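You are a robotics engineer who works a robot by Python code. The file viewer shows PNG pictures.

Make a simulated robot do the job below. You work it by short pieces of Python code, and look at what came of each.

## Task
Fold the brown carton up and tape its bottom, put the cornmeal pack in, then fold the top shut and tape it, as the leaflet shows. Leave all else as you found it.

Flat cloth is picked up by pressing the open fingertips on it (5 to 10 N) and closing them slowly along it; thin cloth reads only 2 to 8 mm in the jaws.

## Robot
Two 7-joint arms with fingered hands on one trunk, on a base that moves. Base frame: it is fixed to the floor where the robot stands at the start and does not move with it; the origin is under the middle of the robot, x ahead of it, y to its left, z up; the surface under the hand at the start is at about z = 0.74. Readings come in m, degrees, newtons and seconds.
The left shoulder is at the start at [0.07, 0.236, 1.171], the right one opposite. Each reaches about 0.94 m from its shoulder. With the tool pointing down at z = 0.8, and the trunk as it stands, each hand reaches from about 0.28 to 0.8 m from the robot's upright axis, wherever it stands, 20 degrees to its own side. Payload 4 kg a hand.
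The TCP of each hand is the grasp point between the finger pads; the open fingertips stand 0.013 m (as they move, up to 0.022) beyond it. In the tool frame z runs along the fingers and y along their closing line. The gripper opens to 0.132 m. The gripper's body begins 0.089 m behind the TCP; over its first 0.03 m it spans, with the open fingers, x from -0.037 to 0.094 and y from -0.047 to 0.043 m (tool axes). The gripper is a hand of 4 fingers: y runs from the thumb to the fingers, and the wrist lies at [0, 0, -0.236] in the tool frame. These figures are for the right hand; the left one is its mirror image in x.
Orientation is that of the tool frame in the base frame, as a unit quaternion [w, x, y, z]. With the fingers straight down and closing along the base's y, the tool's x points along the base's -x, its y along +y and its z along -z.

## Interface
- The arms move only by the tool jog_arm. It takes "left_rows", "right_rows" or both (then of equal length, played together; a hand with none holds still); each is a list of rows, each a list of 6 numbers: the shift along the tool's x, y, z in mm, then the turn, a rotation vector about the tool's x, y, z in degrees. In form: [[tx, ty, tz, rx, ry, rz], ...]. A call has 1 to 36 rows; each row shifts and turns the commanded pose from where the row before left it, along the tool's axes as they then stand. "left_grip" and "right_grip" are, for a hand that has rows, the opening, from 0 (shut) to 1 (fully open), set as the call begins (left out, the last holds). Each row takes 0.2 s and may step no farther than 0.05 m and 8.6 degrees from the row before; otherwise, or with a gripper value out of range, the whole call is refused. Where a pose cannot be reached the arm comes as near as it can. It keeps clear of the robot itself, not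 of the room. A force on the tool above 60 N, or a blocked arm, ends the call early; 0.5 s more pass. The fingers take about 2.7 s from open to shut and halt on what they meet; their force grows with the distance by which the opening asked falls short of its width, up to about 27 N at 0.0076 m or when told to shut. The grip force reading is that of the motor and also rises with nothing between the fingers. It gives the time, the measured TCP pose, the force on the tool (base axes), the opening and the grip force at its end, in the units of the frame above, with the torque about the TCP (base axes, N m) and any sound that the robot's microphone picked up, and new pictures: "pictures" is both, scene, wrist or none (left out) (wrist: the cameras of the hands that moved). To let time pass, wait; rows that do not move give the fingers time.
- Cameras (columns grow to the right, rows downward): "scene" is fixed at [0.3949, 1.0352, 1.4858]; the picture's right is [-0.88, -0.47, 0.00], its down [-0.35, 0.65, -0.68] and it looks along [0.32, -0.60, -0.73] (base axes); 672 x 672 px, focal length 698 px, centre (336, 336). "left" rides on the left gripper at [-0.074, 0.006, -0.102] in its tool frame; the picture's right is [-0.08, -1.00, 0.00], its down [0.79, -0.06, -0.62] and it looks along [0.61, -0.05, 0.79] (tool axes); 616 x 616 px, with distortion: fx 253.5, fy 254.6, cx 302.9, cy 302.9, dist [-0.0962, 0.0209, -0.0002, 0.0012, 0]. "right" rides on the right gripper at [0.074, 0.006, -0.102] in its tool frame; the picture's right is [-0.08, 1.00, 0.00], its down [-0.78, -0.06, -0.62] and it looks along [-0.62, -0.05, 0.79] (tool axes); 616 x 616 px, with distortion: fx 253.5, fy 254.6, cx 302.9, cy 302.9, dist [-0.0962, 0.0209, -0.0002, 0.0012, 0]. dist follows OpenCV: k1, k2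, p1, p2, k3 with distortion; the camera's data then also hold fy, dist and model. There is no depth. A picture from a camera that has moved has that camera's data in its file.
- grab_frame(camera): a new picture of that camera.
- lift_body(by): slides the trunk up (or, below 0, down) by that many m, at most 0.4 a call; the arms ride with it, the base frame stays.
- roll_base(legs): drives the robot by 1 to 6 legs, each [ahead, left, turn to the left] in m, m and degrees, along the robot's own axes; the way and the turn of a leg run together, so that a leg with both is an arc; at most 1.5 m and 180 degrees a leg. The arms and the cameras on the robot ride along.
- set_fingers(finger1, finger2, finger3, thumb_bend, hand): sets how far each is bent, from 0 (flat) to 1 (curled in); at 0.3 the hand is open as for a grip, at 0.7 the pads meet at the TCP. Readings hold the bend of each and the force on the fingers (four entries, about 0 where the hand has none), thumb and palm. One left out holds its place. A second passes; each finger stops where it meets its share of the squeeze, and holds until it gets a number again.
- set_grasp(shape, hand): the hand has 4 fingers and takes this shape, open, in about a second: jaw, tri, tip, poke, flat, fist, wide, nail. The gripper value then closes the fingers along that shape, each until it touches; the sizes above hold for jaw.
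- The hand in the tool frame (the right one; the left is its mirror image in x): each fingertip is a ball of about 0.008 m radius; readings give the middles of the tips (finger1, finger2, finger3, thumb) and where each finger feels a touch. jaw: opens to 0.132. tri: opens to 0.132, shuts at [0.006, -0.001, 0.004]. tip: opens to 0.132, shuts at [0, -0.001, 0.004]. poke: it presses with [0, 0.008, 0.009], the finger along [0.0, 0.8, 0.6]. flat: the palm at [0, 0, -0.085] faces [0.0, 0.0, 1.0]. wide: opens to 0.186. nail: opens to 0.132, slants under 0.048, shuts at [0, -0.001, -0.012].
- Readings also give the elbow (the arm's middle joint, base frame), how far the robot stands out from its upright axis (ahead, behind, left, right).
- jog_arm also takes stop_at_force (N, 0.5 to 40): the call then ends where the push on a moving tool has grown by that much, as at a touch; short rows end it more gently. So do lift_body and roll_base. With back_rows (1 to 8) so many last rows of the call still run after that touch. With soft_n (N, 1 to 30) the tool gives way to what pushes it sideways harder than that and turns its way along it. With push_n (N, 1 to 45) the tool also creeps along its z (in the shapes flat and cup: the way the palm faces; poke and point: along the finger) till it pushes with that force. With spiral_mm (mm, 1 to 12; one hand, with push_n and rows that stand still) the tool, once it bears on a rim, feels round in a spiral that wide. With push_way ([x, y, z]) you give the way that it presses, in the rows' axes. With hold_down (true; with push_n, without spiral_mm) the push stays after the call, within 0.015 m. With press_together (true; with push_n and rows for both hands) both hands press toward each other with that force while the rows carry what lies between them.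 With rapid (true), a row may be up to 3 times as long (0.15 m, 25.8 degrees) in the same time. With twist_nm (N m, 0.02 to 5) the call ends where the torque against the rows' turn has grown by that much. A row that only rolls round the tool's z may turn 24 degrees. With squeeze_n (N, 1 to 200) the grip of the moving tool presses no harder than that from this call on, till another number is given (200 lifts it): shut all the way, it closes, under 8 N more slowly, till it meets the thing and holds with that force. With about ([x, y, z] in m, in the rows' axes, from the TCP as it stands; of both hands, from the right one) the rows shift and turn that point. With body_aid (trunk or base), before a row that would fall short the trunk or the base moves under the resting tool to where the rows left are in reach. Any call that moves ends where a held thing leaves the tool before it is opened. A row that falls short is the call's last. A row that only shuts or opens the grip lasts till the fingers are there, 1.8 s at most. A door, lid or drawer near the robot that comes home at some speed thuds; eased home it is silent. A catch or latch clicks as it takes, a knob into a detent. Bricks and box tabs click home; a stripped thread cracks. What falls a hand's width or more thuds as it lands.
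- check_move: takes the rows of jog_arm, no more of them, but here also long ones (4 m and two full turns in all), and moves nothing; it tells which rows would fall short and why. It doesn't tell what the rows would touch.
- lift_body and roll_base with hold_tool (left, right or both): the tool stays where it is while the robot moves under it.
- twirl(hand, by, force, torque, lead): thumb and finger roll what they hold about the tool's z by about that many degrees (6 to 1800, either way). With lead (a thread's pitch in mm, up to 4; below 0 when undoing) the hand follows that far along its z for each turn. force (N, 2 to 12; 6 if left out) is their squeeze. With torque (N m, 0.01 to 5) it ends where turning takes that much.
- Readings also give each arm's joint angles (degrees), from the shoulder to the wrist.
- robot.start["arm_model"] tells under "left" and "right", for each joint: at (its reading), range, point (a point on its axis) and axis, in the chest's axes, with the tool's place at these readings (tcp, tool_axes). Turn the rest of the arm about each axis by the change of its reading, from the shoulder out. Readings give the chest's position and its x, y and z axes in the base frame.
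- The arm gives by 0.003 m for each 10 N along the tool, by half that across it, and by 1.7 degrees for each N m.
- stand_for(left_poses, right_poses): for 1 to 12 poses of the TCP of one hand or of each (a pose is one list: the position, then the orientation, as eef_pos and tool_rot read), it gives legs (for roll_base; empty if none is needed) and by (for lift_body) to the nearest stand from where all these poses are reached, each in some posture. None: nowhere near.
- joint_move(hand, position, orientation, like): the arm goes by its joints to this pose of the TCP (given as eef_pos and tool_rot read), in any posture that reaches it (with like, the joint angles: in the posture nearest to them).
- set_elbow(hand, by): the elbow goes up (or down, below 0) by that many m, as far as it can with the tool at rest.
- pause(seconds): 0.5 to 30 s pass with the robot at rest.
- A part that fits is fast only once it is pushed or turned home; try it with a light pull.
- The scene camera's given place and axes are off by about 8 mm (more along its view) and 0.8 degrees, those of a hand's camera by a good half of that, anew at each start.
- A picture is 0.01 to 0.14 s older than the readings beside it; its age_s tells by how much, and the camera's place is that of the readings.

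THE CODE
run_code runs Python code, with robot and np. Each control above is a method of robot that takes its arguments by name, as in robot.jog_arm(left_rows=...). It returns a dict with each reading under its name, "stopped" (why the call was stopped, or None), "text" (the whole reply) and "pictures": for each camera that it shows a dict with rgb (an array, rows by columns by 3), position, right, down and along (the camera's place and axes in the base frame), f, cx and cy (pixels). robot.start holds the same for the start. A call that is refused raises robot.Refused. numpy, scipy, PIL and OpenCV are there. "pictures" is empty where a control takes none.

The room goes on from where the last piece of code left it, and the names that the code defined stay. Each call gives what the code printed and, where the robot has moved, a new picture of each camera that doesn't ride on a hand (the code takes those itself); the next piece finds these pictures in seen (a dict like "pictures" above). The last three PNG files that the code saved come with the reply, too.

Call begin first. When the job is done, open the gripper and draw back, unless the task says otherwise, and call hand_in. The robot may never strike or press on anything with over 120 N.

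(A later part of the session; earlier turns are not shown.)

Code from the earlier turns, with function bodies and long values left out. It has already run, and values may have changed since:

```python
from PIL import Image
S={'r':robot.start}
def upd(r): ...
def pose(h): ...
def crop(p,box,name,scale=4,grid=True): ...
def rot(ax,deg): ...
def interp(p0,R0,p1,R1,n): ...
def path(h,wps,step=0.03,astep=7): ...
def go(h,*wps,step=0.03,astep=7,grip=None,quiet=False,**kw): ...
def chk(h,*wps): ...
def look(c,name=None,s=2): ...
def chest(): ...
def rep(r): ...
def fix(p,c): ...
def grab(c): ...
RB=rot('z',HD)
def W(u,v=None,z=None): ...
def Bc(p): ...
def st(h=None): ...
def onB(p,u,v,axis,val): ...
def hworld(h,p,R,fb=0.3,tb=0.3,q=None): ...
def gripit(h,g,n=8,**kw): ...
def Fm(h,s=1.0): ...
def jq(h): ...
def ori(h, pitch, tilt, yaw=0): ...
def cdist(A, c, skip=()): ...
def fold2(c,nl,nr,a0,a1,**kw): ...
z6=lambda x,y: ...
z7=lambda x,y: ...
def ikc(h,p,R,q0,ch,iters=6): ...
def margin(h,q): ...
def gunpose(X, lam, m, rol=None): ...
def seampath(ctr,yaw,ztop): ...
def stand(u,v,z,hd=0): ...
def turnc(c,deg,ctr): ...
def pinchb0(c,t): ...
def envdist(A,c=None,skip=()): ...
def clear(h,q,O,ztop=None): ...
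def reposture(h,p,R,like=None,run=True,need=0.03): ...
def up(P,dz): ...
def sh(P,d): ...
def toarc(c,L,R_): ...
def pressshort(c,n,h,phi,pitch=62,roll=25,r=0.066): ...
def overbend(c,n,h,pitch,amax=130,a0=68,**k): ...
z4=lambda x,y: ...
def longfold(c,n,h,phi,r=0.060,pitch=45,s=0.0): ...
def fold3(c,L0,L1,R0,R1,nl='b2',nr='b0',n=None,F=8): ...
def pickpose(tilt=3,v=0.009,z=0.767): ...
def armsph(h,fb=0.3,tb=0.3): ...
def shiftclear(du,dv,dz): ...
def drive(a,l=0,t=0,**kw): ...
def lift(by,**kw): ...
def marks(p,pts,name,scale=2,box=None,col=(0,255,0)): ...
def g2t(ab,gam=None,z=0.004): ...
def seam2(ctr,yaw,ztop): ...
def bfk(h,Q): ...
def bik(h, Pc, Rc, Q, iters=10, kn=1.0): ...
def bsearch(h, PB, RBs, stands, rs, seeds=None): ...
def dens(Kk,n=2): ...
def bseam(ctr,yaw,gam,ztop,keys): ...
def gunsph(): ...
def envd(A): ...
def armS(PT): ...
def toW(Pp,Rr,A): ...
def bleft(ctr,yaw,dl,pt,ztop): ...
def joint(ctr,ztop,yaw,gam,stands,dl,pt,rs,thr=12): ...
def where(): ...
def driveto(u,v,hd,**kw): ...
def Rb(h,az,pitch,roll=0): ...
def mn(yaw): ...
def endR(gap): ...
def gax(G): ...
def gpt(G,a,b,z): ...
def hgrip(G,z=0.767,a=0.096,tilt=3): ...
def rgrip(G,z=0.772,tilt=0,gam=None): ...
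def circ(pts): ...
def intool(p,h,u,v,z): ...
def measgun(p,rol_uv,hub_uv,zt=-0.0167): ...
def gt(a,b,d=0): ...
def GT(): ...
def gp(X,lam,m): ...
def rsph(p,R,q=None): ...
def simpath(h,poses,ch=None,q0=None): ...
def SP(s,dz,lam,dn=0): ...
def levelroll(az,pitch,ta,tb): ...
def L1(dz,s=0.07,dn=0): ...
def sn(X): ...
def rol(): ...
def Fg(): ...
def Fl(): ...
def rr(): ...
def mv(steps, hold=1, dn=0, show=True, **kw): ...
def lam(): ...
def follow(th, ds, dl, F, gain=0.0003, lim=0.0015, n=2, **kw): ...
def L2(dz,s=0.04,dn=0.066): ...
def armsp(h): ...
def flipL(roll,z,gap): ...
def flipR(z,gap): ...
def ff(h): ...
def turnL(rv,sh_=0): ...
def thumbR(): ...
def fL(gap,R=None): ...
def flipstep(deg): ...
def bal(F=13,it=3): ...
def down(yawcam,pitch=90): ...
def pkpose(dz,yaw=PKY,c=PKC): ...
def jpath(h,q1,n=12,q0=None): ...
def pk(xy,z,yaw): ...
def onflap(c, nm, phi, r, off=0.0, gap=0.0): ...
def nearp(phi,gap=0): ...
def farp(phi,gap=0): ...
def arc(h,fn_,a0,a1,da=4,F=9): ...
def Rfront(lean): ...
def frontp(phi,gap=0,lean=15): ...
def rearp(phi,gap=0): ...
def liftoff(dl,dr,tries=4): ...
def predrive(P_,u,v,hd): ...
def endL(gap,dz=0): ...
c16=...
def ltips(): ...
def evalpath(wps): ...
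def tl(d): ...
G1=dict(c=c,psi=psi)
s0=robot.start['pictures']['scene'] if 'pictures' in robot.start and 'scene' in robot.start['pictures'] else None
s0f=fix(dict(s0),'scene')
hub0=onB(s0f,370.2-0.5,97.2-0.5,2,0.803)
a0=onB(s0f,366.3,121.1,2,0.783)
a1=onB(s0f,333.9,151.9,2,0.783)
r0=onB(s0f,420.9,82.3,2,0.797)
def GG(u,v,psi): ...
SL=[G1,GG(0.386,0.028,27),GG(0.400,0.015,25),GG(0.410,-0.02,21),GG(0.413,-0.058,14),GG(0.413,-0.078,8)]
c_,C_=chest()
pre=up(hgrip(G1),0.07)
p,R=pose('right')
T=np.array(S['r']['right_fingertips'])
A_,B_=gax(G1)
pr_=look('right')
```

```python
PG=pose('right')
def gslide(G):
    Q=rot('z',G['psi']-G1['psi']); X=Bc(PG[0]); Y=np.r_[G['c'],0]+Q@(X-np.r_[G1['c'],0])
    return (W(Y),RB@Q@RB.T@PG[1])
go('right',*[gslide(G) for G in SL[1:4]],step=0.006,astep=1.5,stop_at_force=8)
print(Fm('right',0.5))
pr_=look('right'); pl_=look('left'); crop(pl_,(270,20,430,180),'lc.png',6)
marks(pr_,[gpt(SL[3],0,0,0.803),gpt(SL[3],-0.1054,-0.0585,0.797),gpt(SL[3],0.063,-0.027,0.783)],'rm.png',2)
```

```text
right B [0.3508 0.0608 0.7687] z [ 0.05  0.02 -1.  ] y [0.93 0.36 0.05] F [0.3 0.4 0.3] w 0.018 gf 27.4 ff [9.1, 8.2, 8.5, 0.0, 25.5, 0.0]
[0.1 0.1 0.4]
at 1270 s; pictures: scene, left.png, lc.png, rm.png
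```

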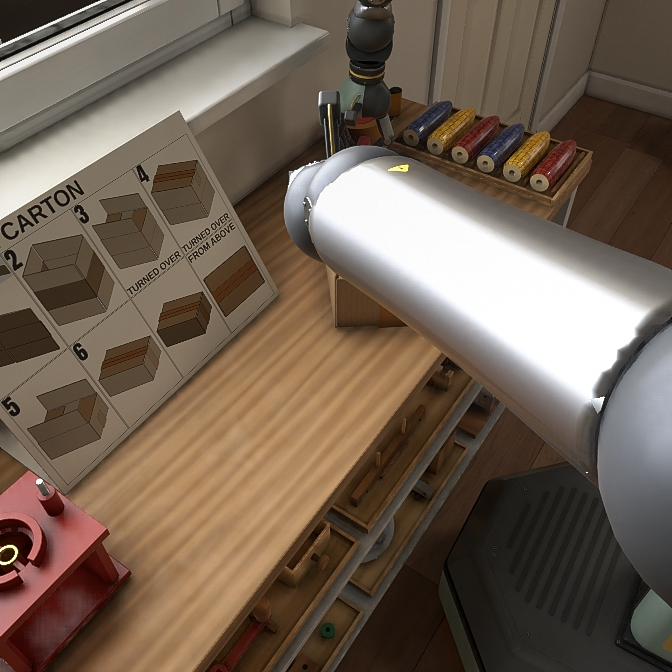

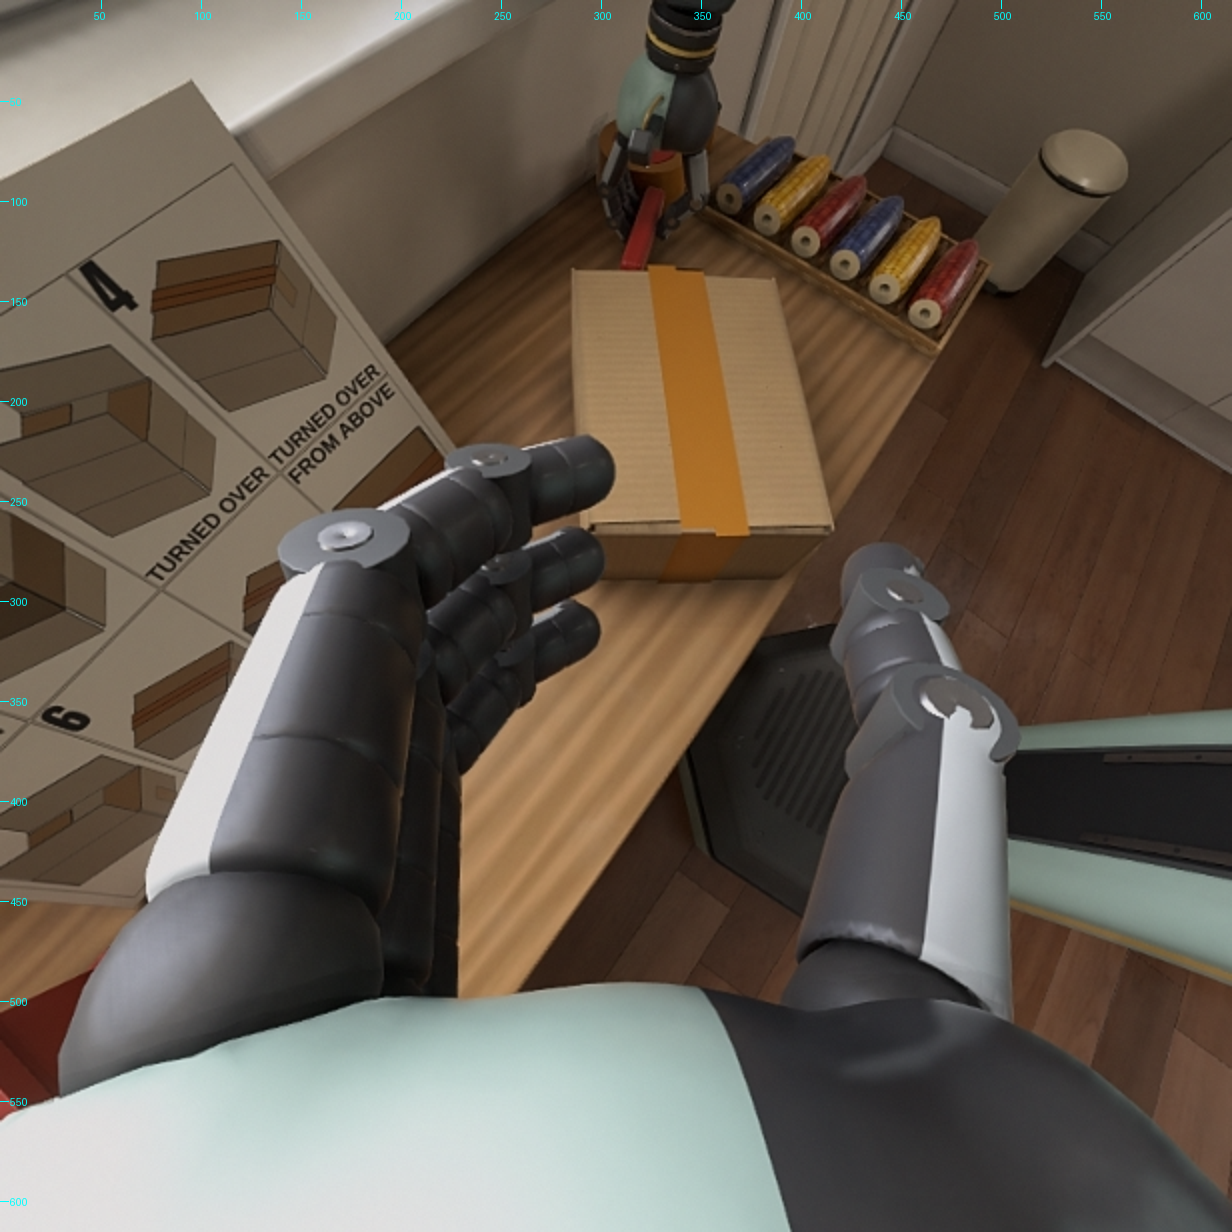

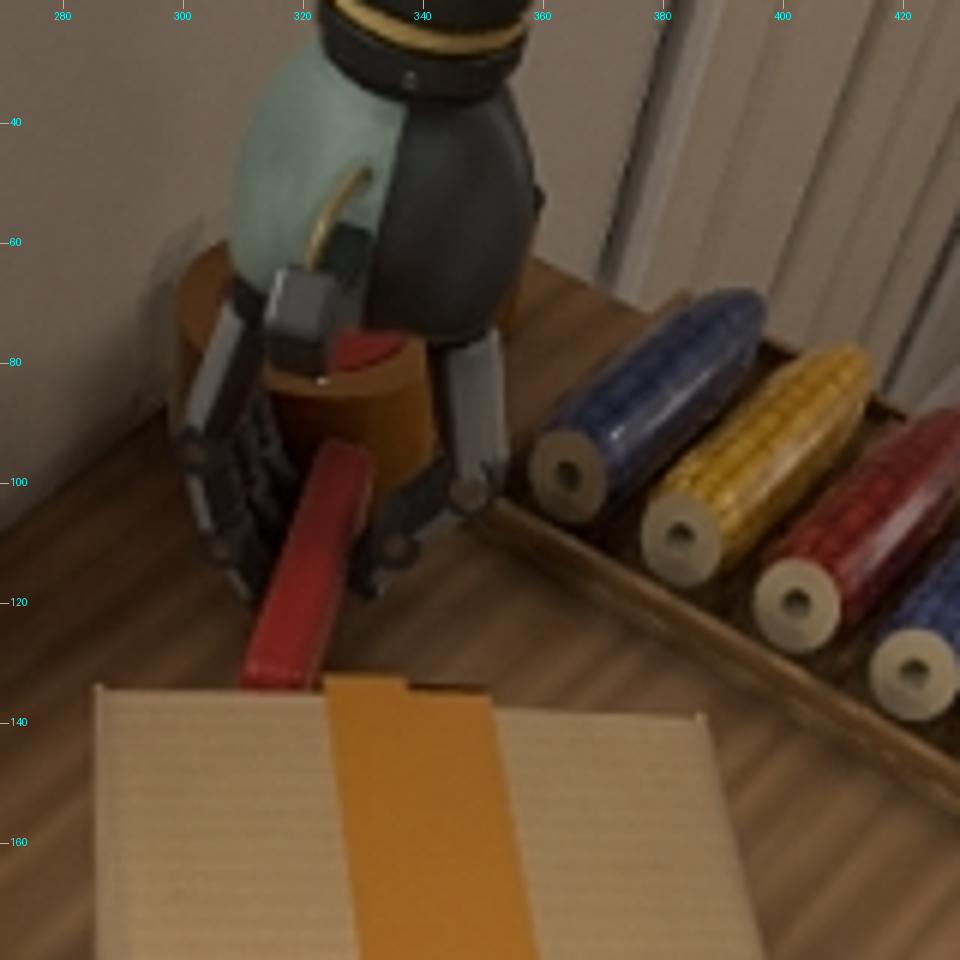

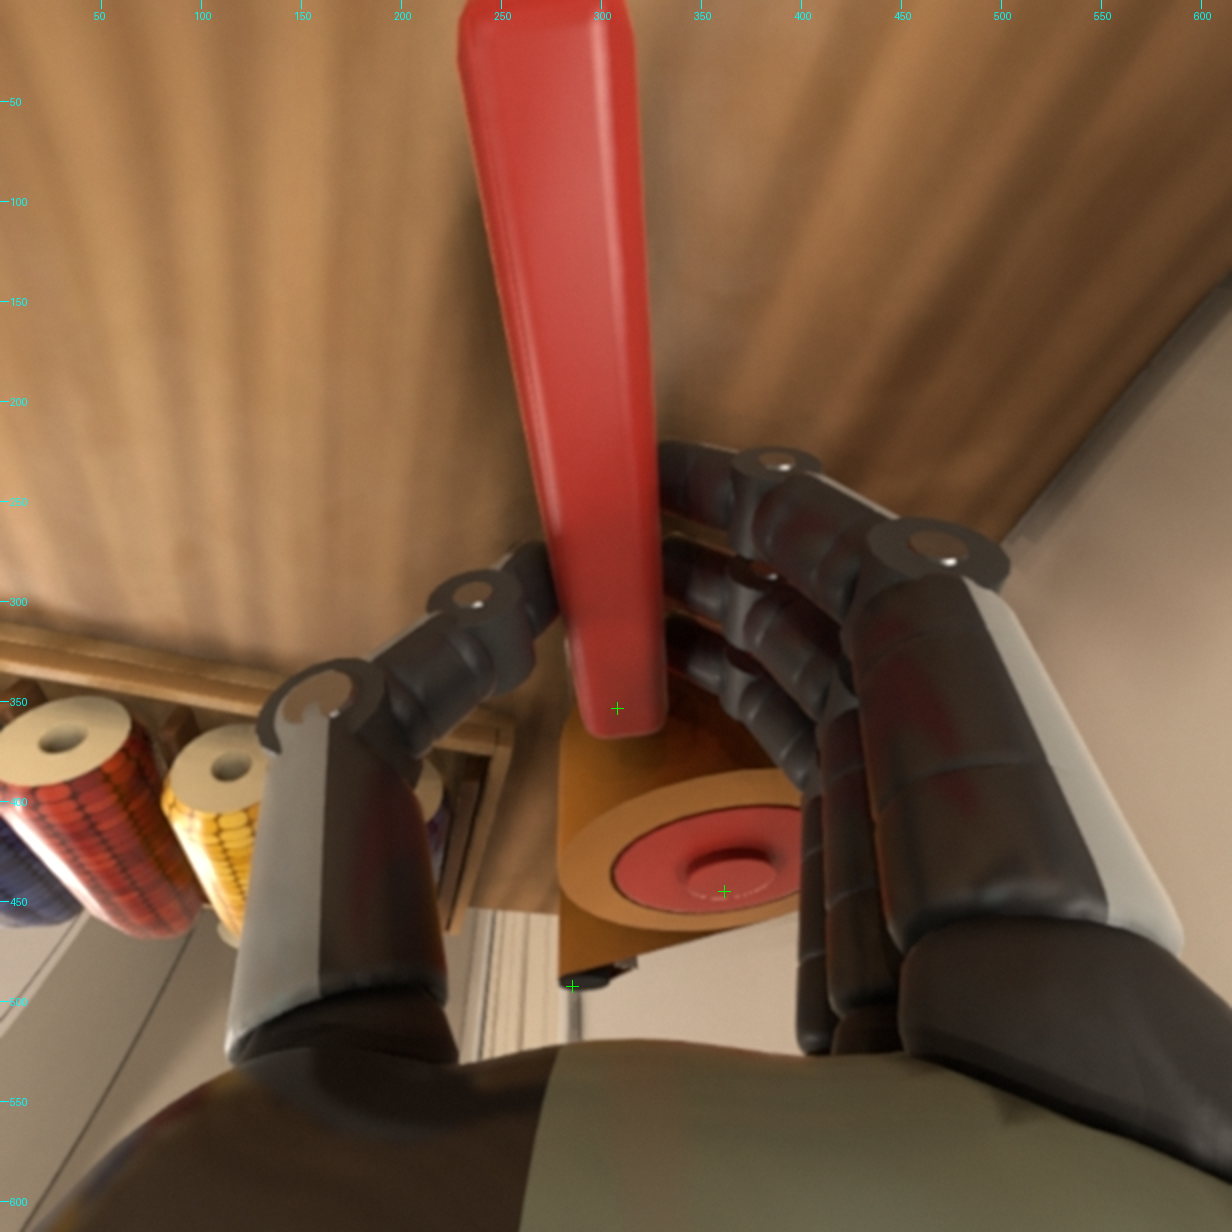

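```python
GF=GG(0.413,-0.078,6.5)
go('right',gslide(GG(0.411,-0.058,13)),gslide(GF),step=0.006,astep=1.2,stop_at_force=5)
print(Fm('right',0.5),jq('right'))
pr_=look('right'); pl_=look('left'); crop(pl_,(270,20,430,180),'lc.png',6)
marks(pr_,[gpt(GF,0,0,0.803),gpt(GF,-0.1054,-0.0585,0.797),gpt(GF,0.063,-0.027,0.783)],'rm.png',2)
```

```text
right B [0.3787 0.0146 0.7695] z [ 0.05  0.   -1.  ] y [0.99 0.12 0.05] F [ 0.4  0.2 -1.2] w 0.0182 gf 27.3 ff [9.6, 8.4, 8.7, 0.0, 26.9, 0.1]
[ 0.2 -0.5 -0.4] [  80.6   13.9 -121.1   28.5  -61.    22.3  110.6]
at 1274 s; pictures: scene, left.png, lc.png, rm.png
```

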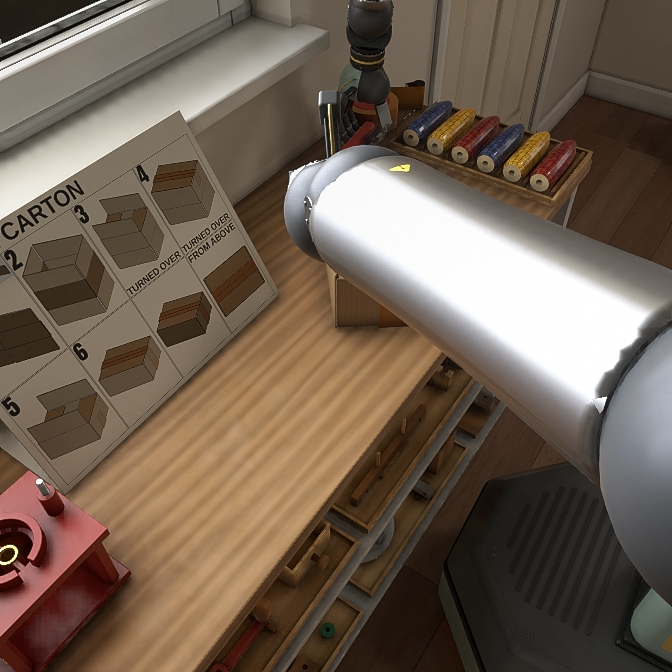

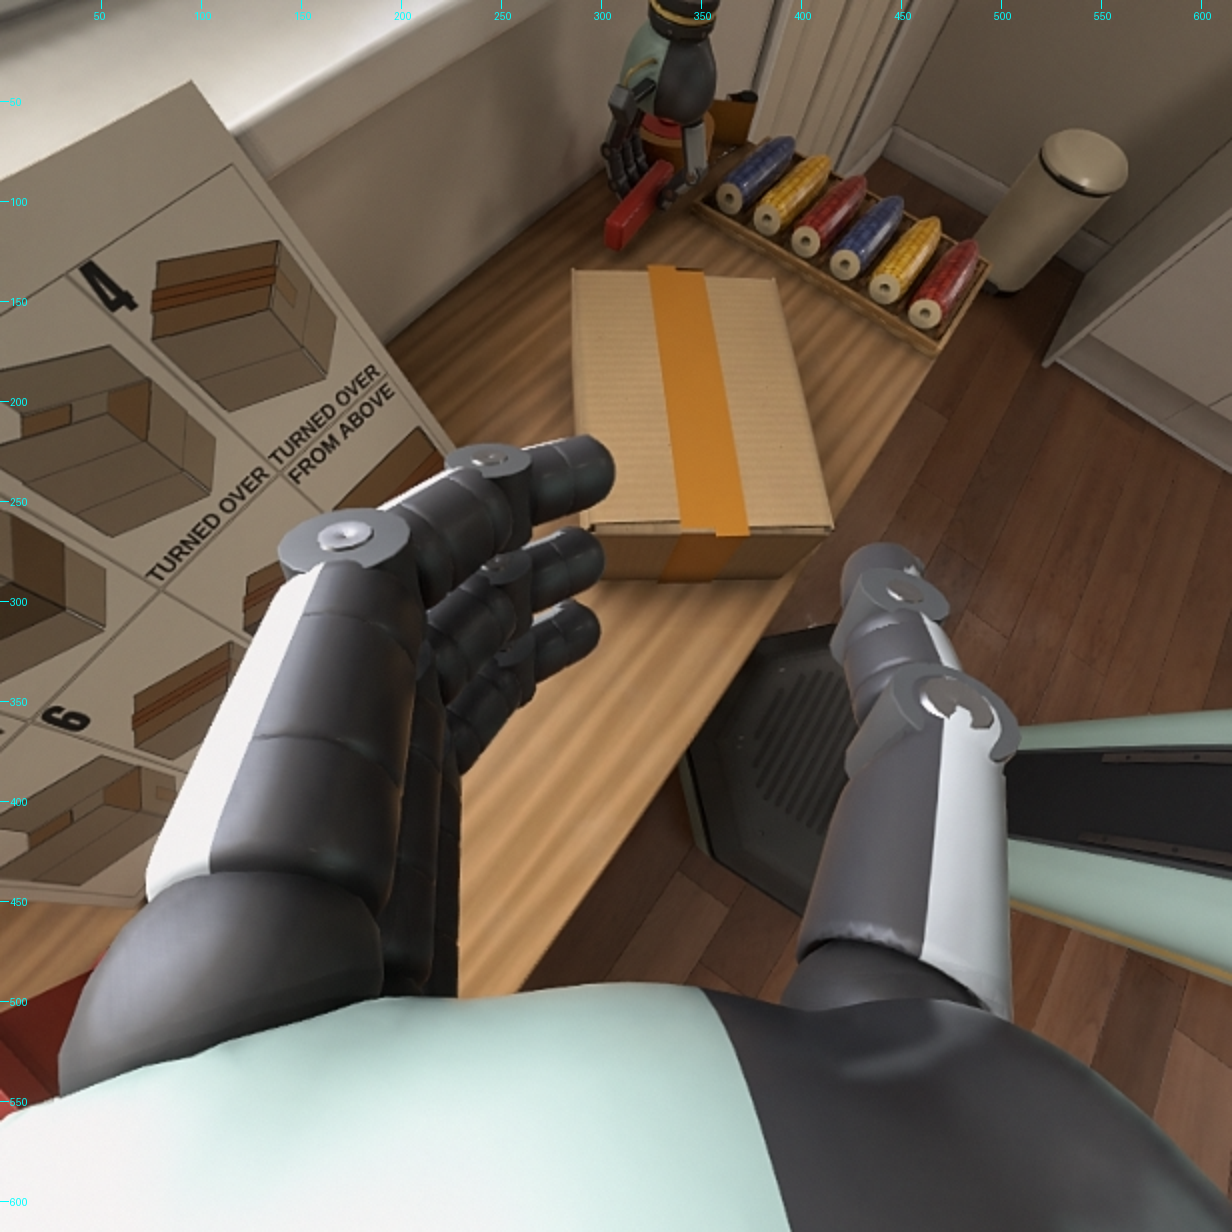

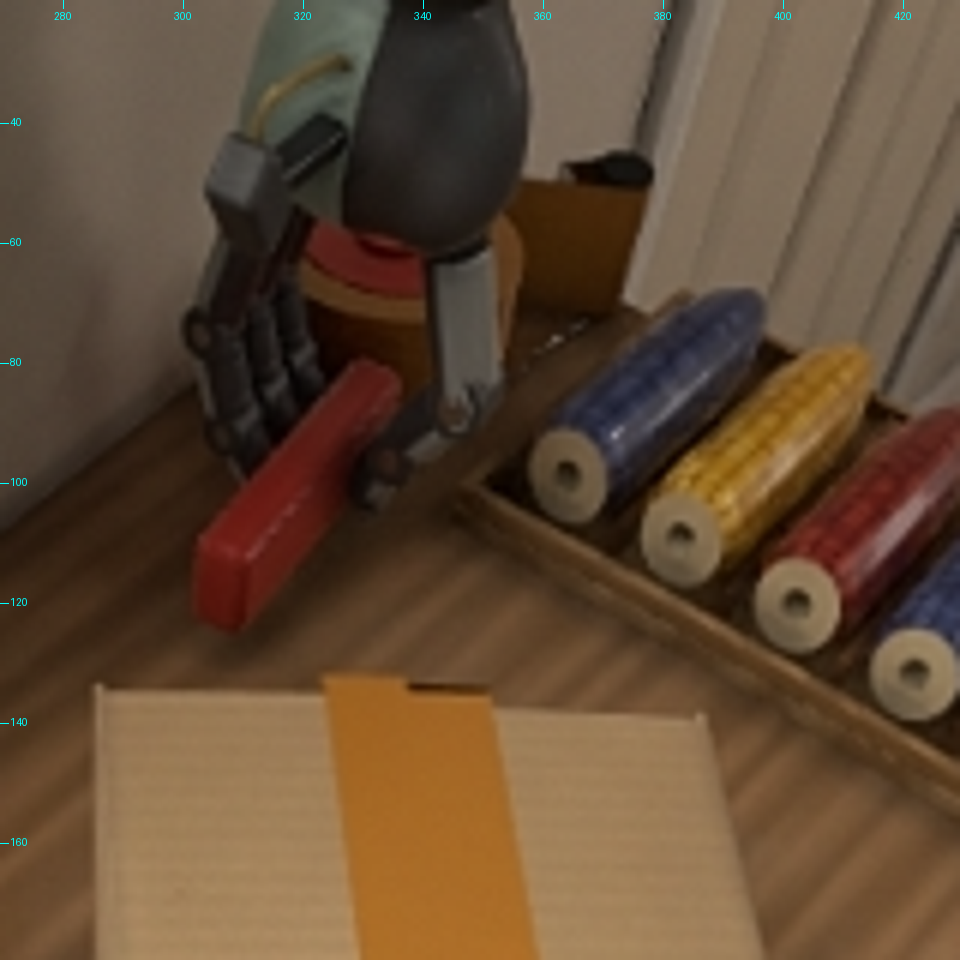

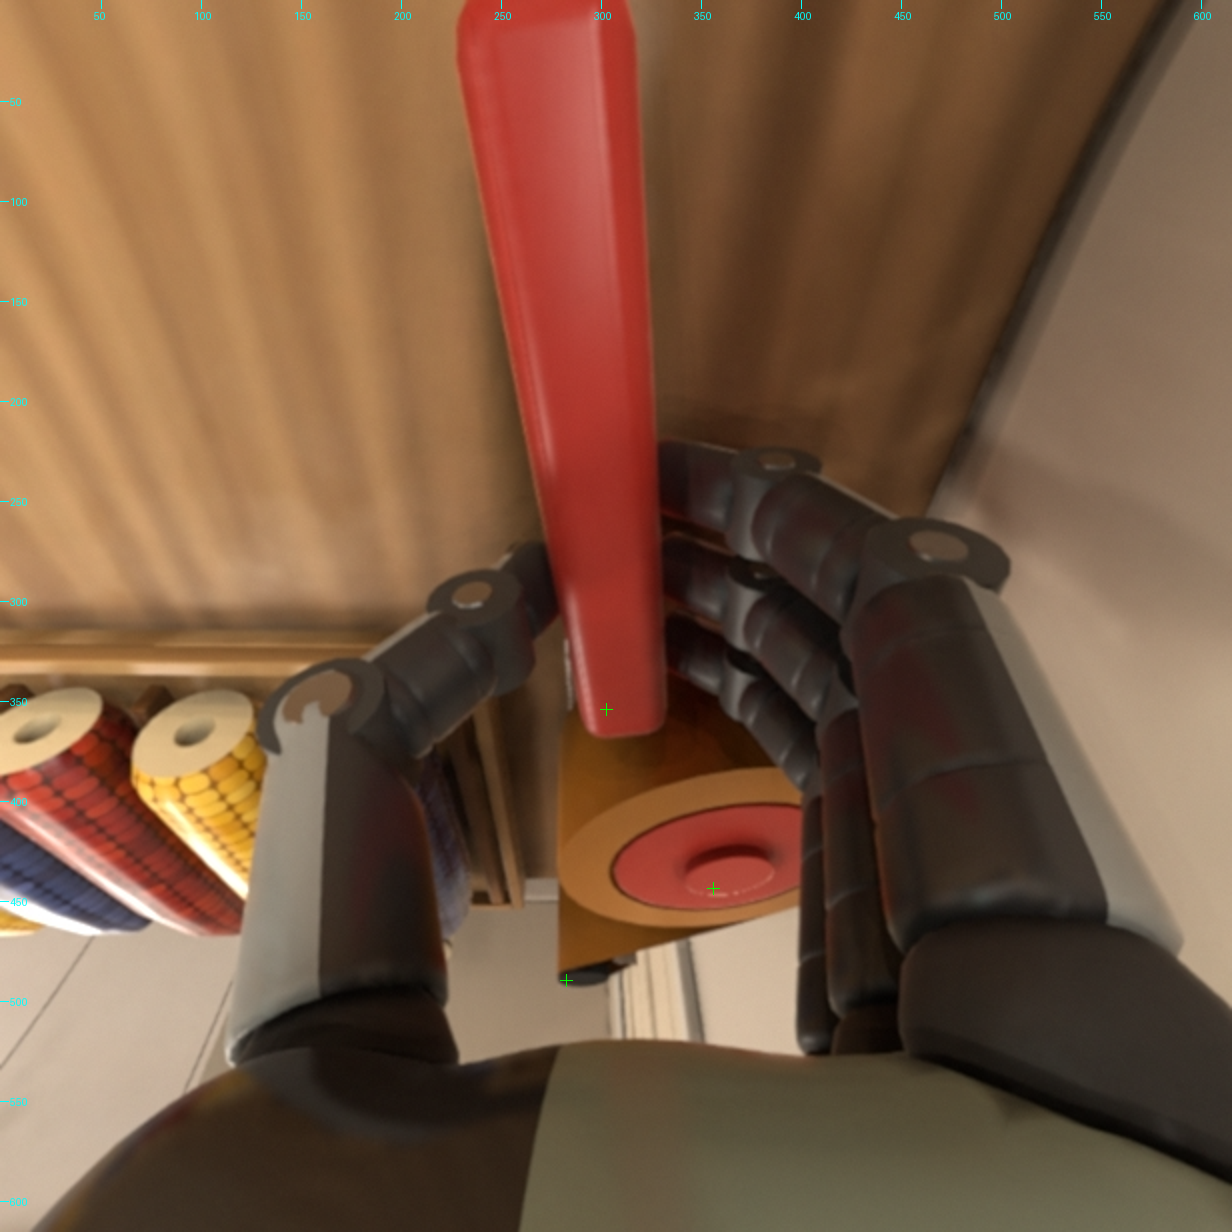

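```python
gripit('right',0.42,n=6)
P0=pose('right')
wps=[sh(P0,[0,0,0.033]),sh(P0,[-0.05,0.0,0.07]),sh(P0,[-0.13,0.0,0.16])]
poses=path('right',wps,0.01,4); qs=simpath('right',poses)
ds=[envdist(hworld('right',p,R,0.55,0.55,q),c16,('bench',)) for (p,R),(q,mg) in zip(poses,qs)]; print(ds[:8]); 
if min(d[0] for d in ds)>0.004:
    go('right',*wps[:2],step=0.008,stop_at_force=4)
    if not S['r']['stopped']: go('right',wps[2],step=0.02)
gripit('right',1.0,n=6)
pr_=look('right')
```

```text
right B [0.3774 0.0142 0.7708] z [ 0.06 -0.   -1.  ] y [0.99 0.11 0.06] F [ 0.6  0.3 -0.4] w 0.0547 gf 0.1 ff [0.1, 0.0, 0.0, 0.0, 0.1, 0.0]
[(0.02, 'sill', 39), (0.017, 'sill', 36), (0.014, 'sill', 36), (0.013, 'sill', 36), (0.017, 'sill', 37), (0.021, 'sill', 37), (0.026, 'sill', 37), (0.032, 'sill', 37)]
right B [0.3282 0.0148 0.8401] z [ 0.05  0.   -1.  ] y [0.99 0.11 0.05] F [-0.3  0.1 -0.1] w 0.0547 gf 0.1 ff [0.0, 0.0, 0.0, 0.0, 0.1, 0.0]
right B [0.2479 0.0126 0.931 ] z [ 0.06 -0.   -1.  ] y [0.99 0.1  0.06] F [-0.1  0.4 -0.5] w 0.0547 gf 0.1 ff [0.1, 0.0, 0.0, 0.0, 0.0, 0.0]
right B [0.2482 0.0128 0.9307] z [ 0.06 -0.   -1.  ] y [0.99 0.1  0.06] F [-0.3  0.7  0.1] w 0.1316 gf 0.0 ff [0.0, 0.0, 0.1, 0.0, 0.0, 0.0]
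at 1287 s; pictures: scene, right.png
```

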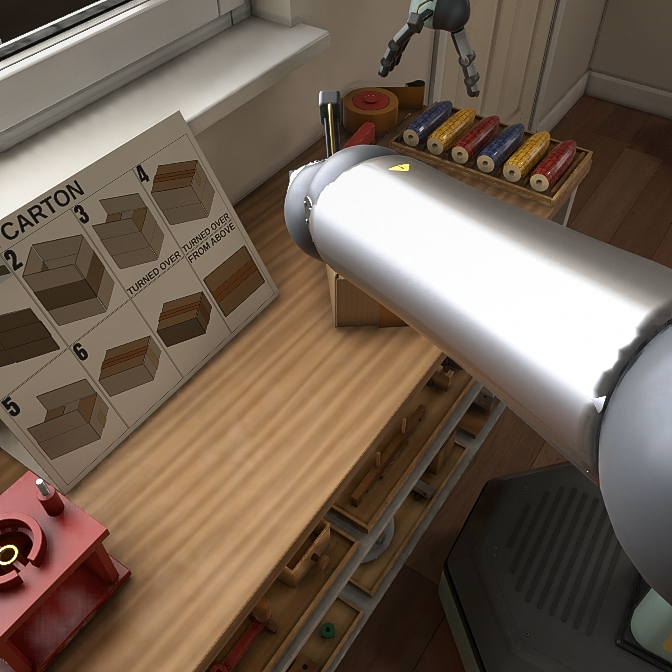

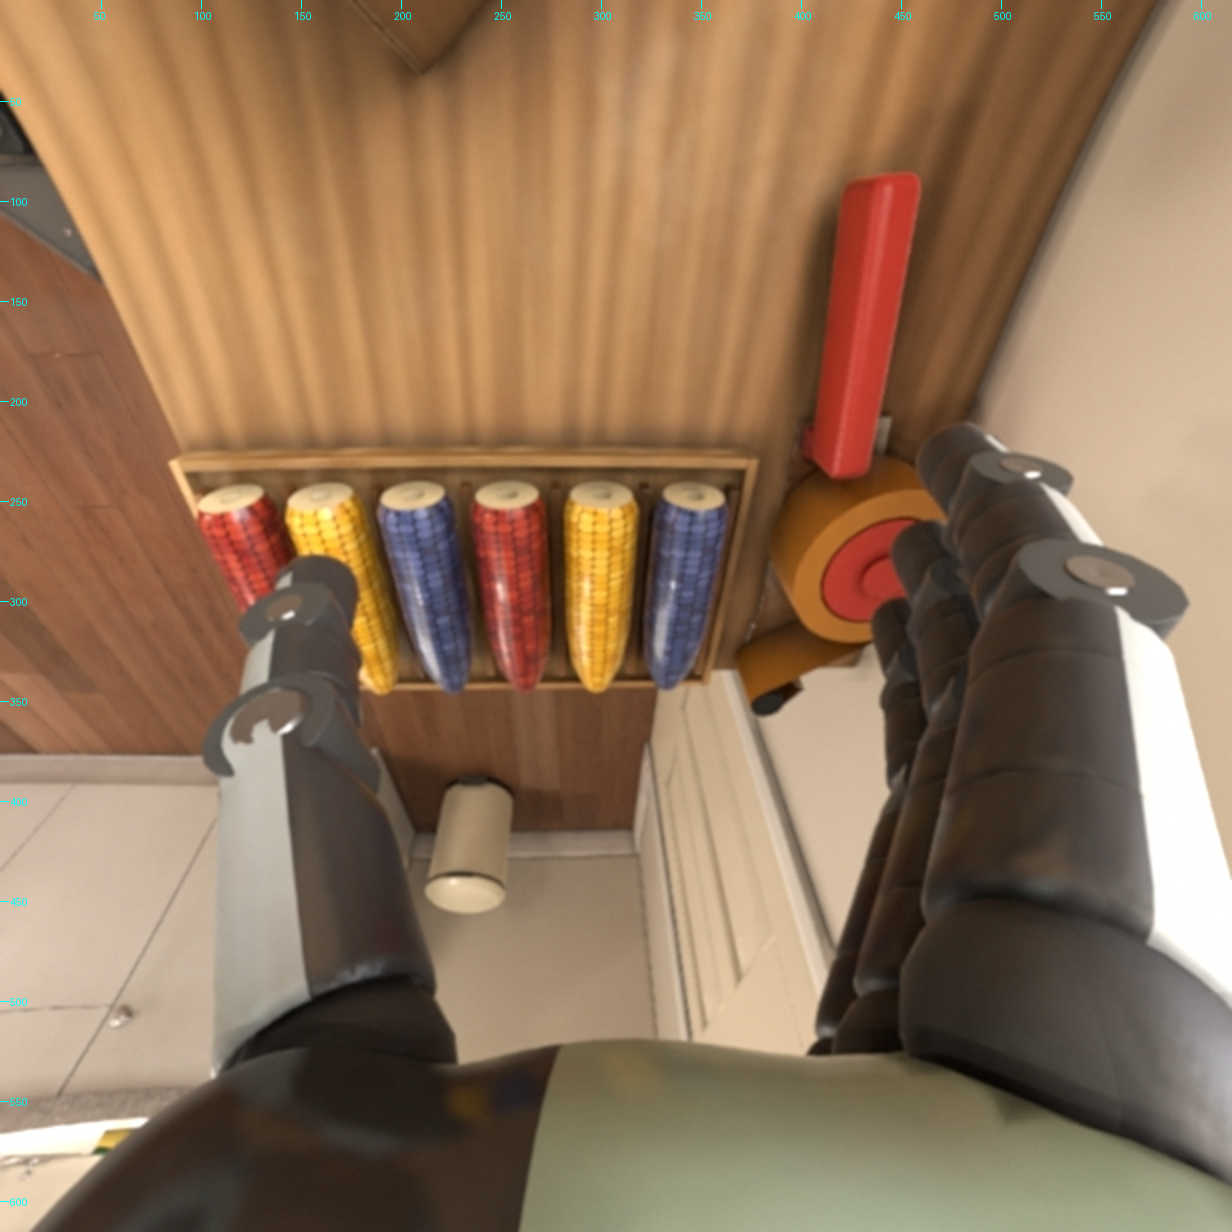

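```python
gripit('left',1.0,n=6)
lift(0.06)
print(S['r'].get('stands out'), [k for k in S['r'] if 'stands' in k])
pl_=look('left')
u,v,hd=where()
driveto(u-0.27,v-0.015,hd)
st()
ps_=grab('scene')
im=Image.new('RGB',(1344,672)); im.paste(Image.fromarray(s0['rgb']),(0,0)); im.paste(Image.fromarray(ps_['rgb']),(672,0)); im.save('cmp.png')
crop(ps_,(280,60,600,350),'sc.png',4)
```

```text
left B [0.0925 0.5113 1.0425] z [ 0.46 -0.68 -0.57] y [0.82 0.57 0.  ] F [-0.2 -0.2 -0.6] w 0.1317 gf 0.0 ff [0.1, 0.0, 0.0, 0.0, 0.1, 0.0]
chest [-0.3336  0.2704  1.3126]
[0.655, 0.288, 0.657, 0.539] ['stands out']
base at [-0.339  0.27 ] hd 3.2 chest z 1.3126
base at [-0.339  0.27 ] hd 3.2 chest z 1.3126
base [-0.606   0.2517  0.    ] -3.7
base at [-0.606  0.252] hd 2.9 chest z 1.3125
left B [-0.1786  0.4952  1.1037] z [ 0.47 -0.67 -0.57] y [0.82 0.57 0.  ] F [ 0.3 -0.3  0.6] w 0.1317 gf 0.1 ff [0.1, 0.0, 0.1, 0.1, 0.0, 0.0]
right B [-0.0236 -0.0024  0.9921] z [ 0.06 -0.   -1.  ] y [0.99 0.1  0.06] F [ 0.2  0.3 -0.2] w 0.1316 gf 0.0 ff [0.0, 0.0, 0.0, 0.1, 0.0, 0.0]
at 1293 s; pictures: scene, left.png, cmp.png, sc.png
```

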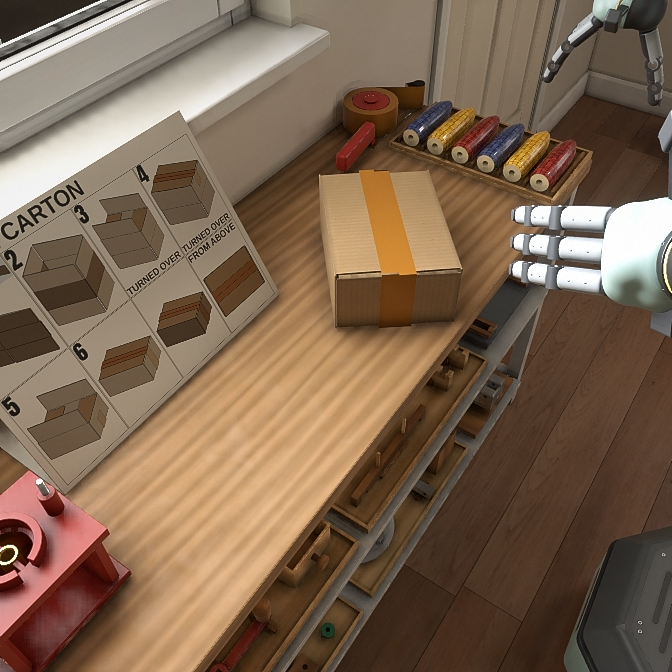

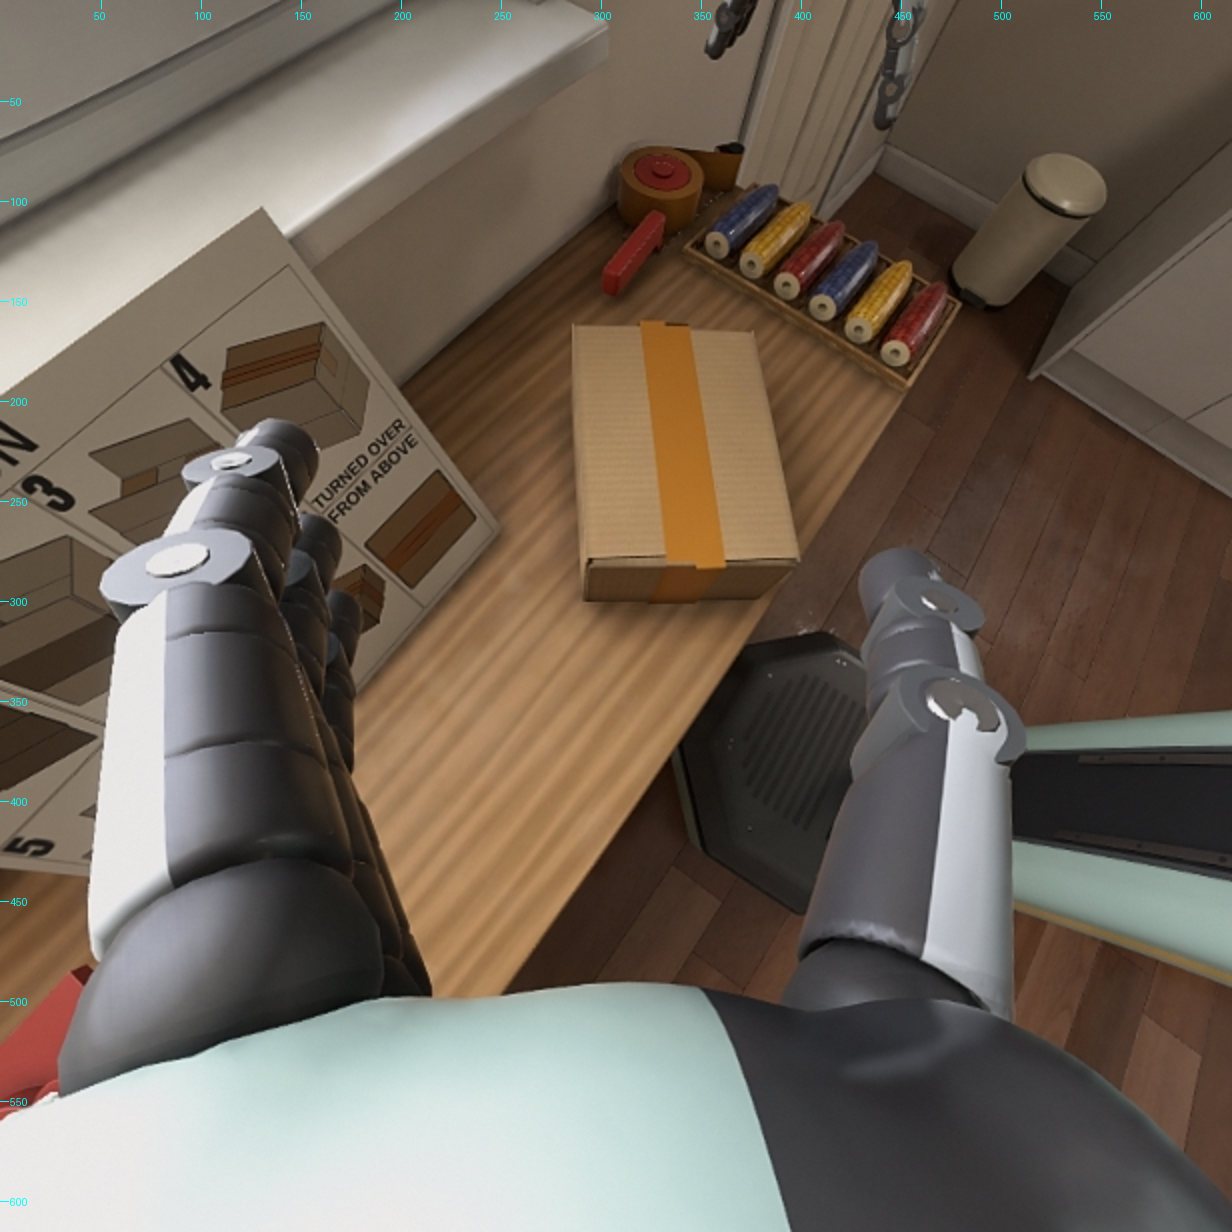

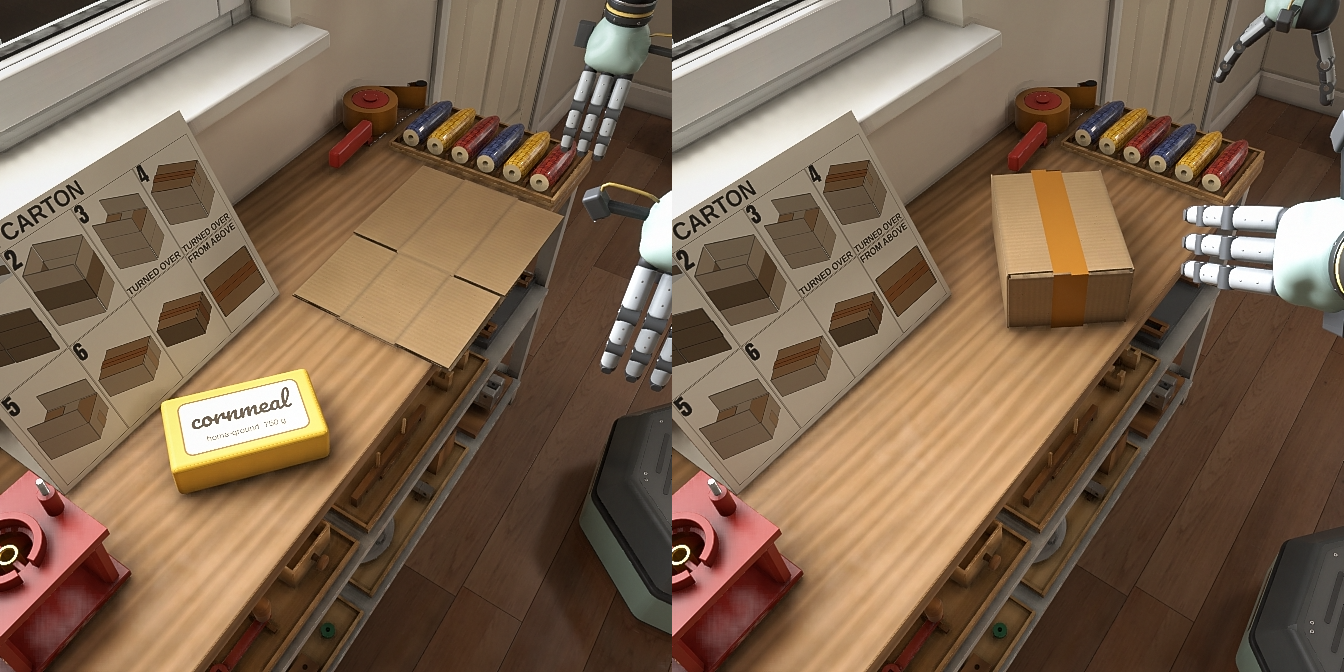

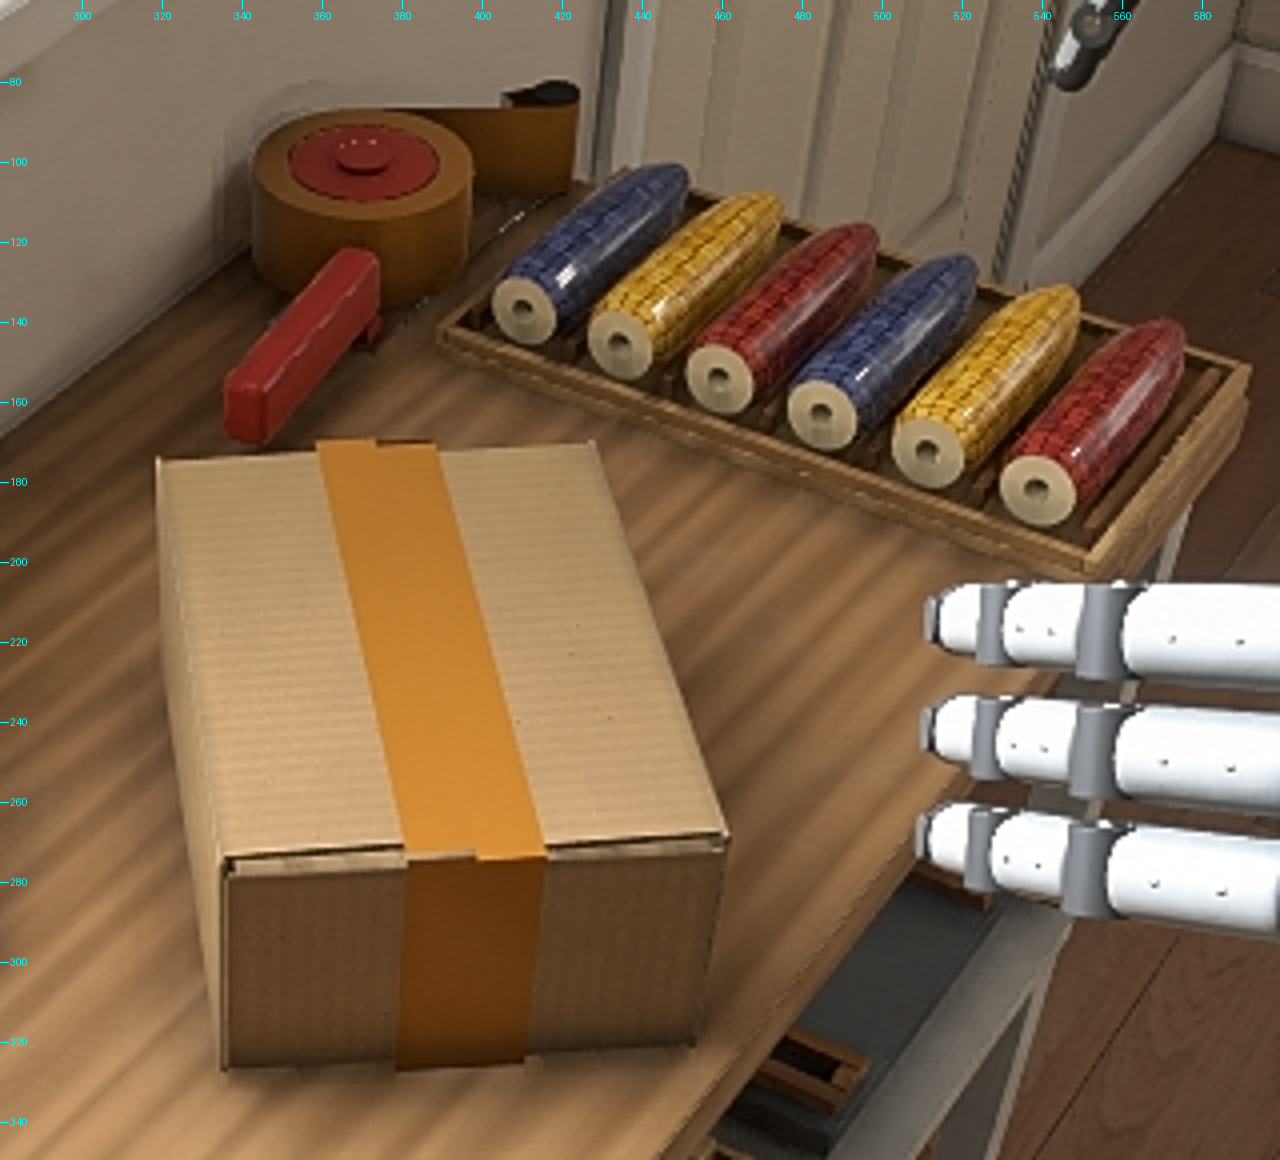

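```python
r=upd(robot.pause(seconds=15)); rep(r)
p2=grab('scene')
a=ps_['rgb'][150:340,300:480].astype(float); b=p2['rgb'][150:340,300:480].astype(float)
print('carton region change',np.abs(a-b).mean().round(2),np.percentile(np.abs(a-b),99.5))
hub=onB(p2,370.6,97.8,2,0.803); e1=onB(p2,341,153.5,2,0.783); e0=onB(p2,369,123,2,0.783)
print('gun hub shift',(hub-hub0).round(3),'handle end shift',(e1-a1).round(3),'psi',np.degrees(np.arctan2(-(e1-e0)[0],(e1-e0)[1])).round(1))
crop(p2,(280,60,600,350),'sc.png',4)
```

```text
carton region change 0.82 3.0
gun hub shift [-0.004  0.003 -0.   ] handle end shift [-0.014 -0.003  0.   ] psi 7.4
at 1308 s; pictures: scene, sc.png
```

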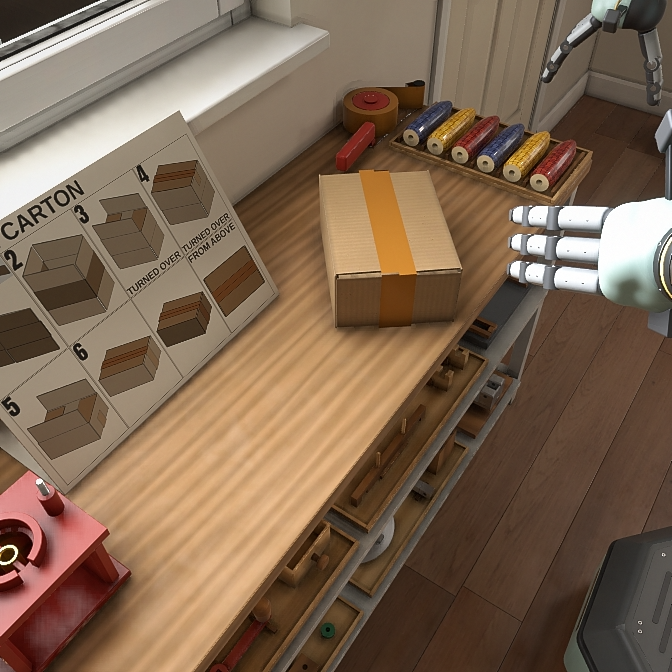

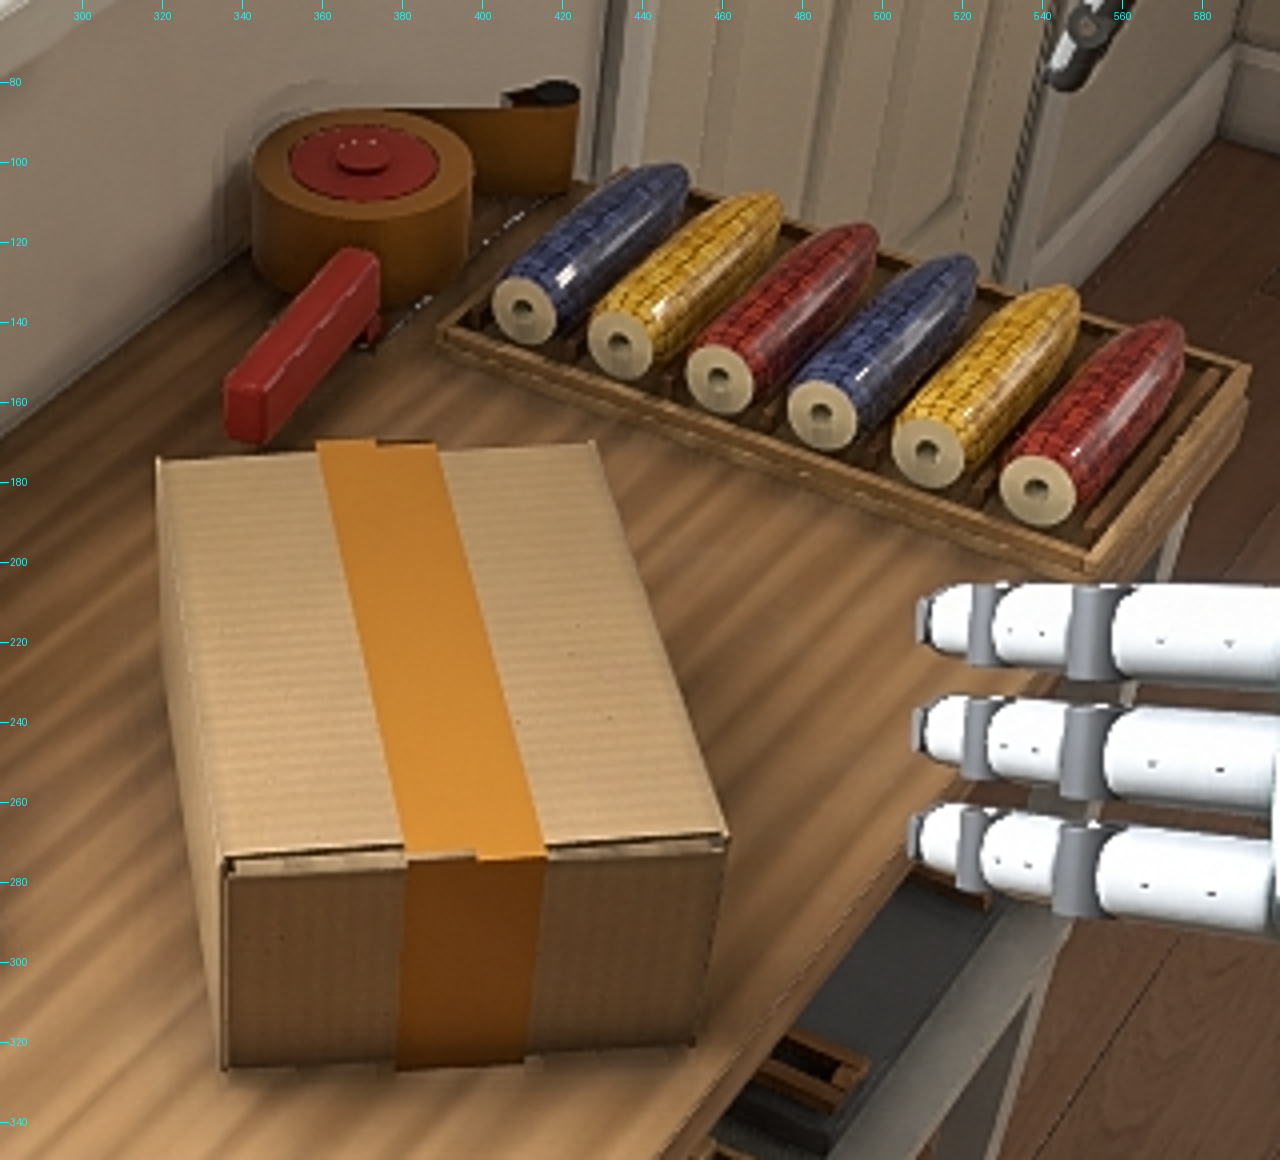

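Request:
hand_in()

```text
Handed in.
```

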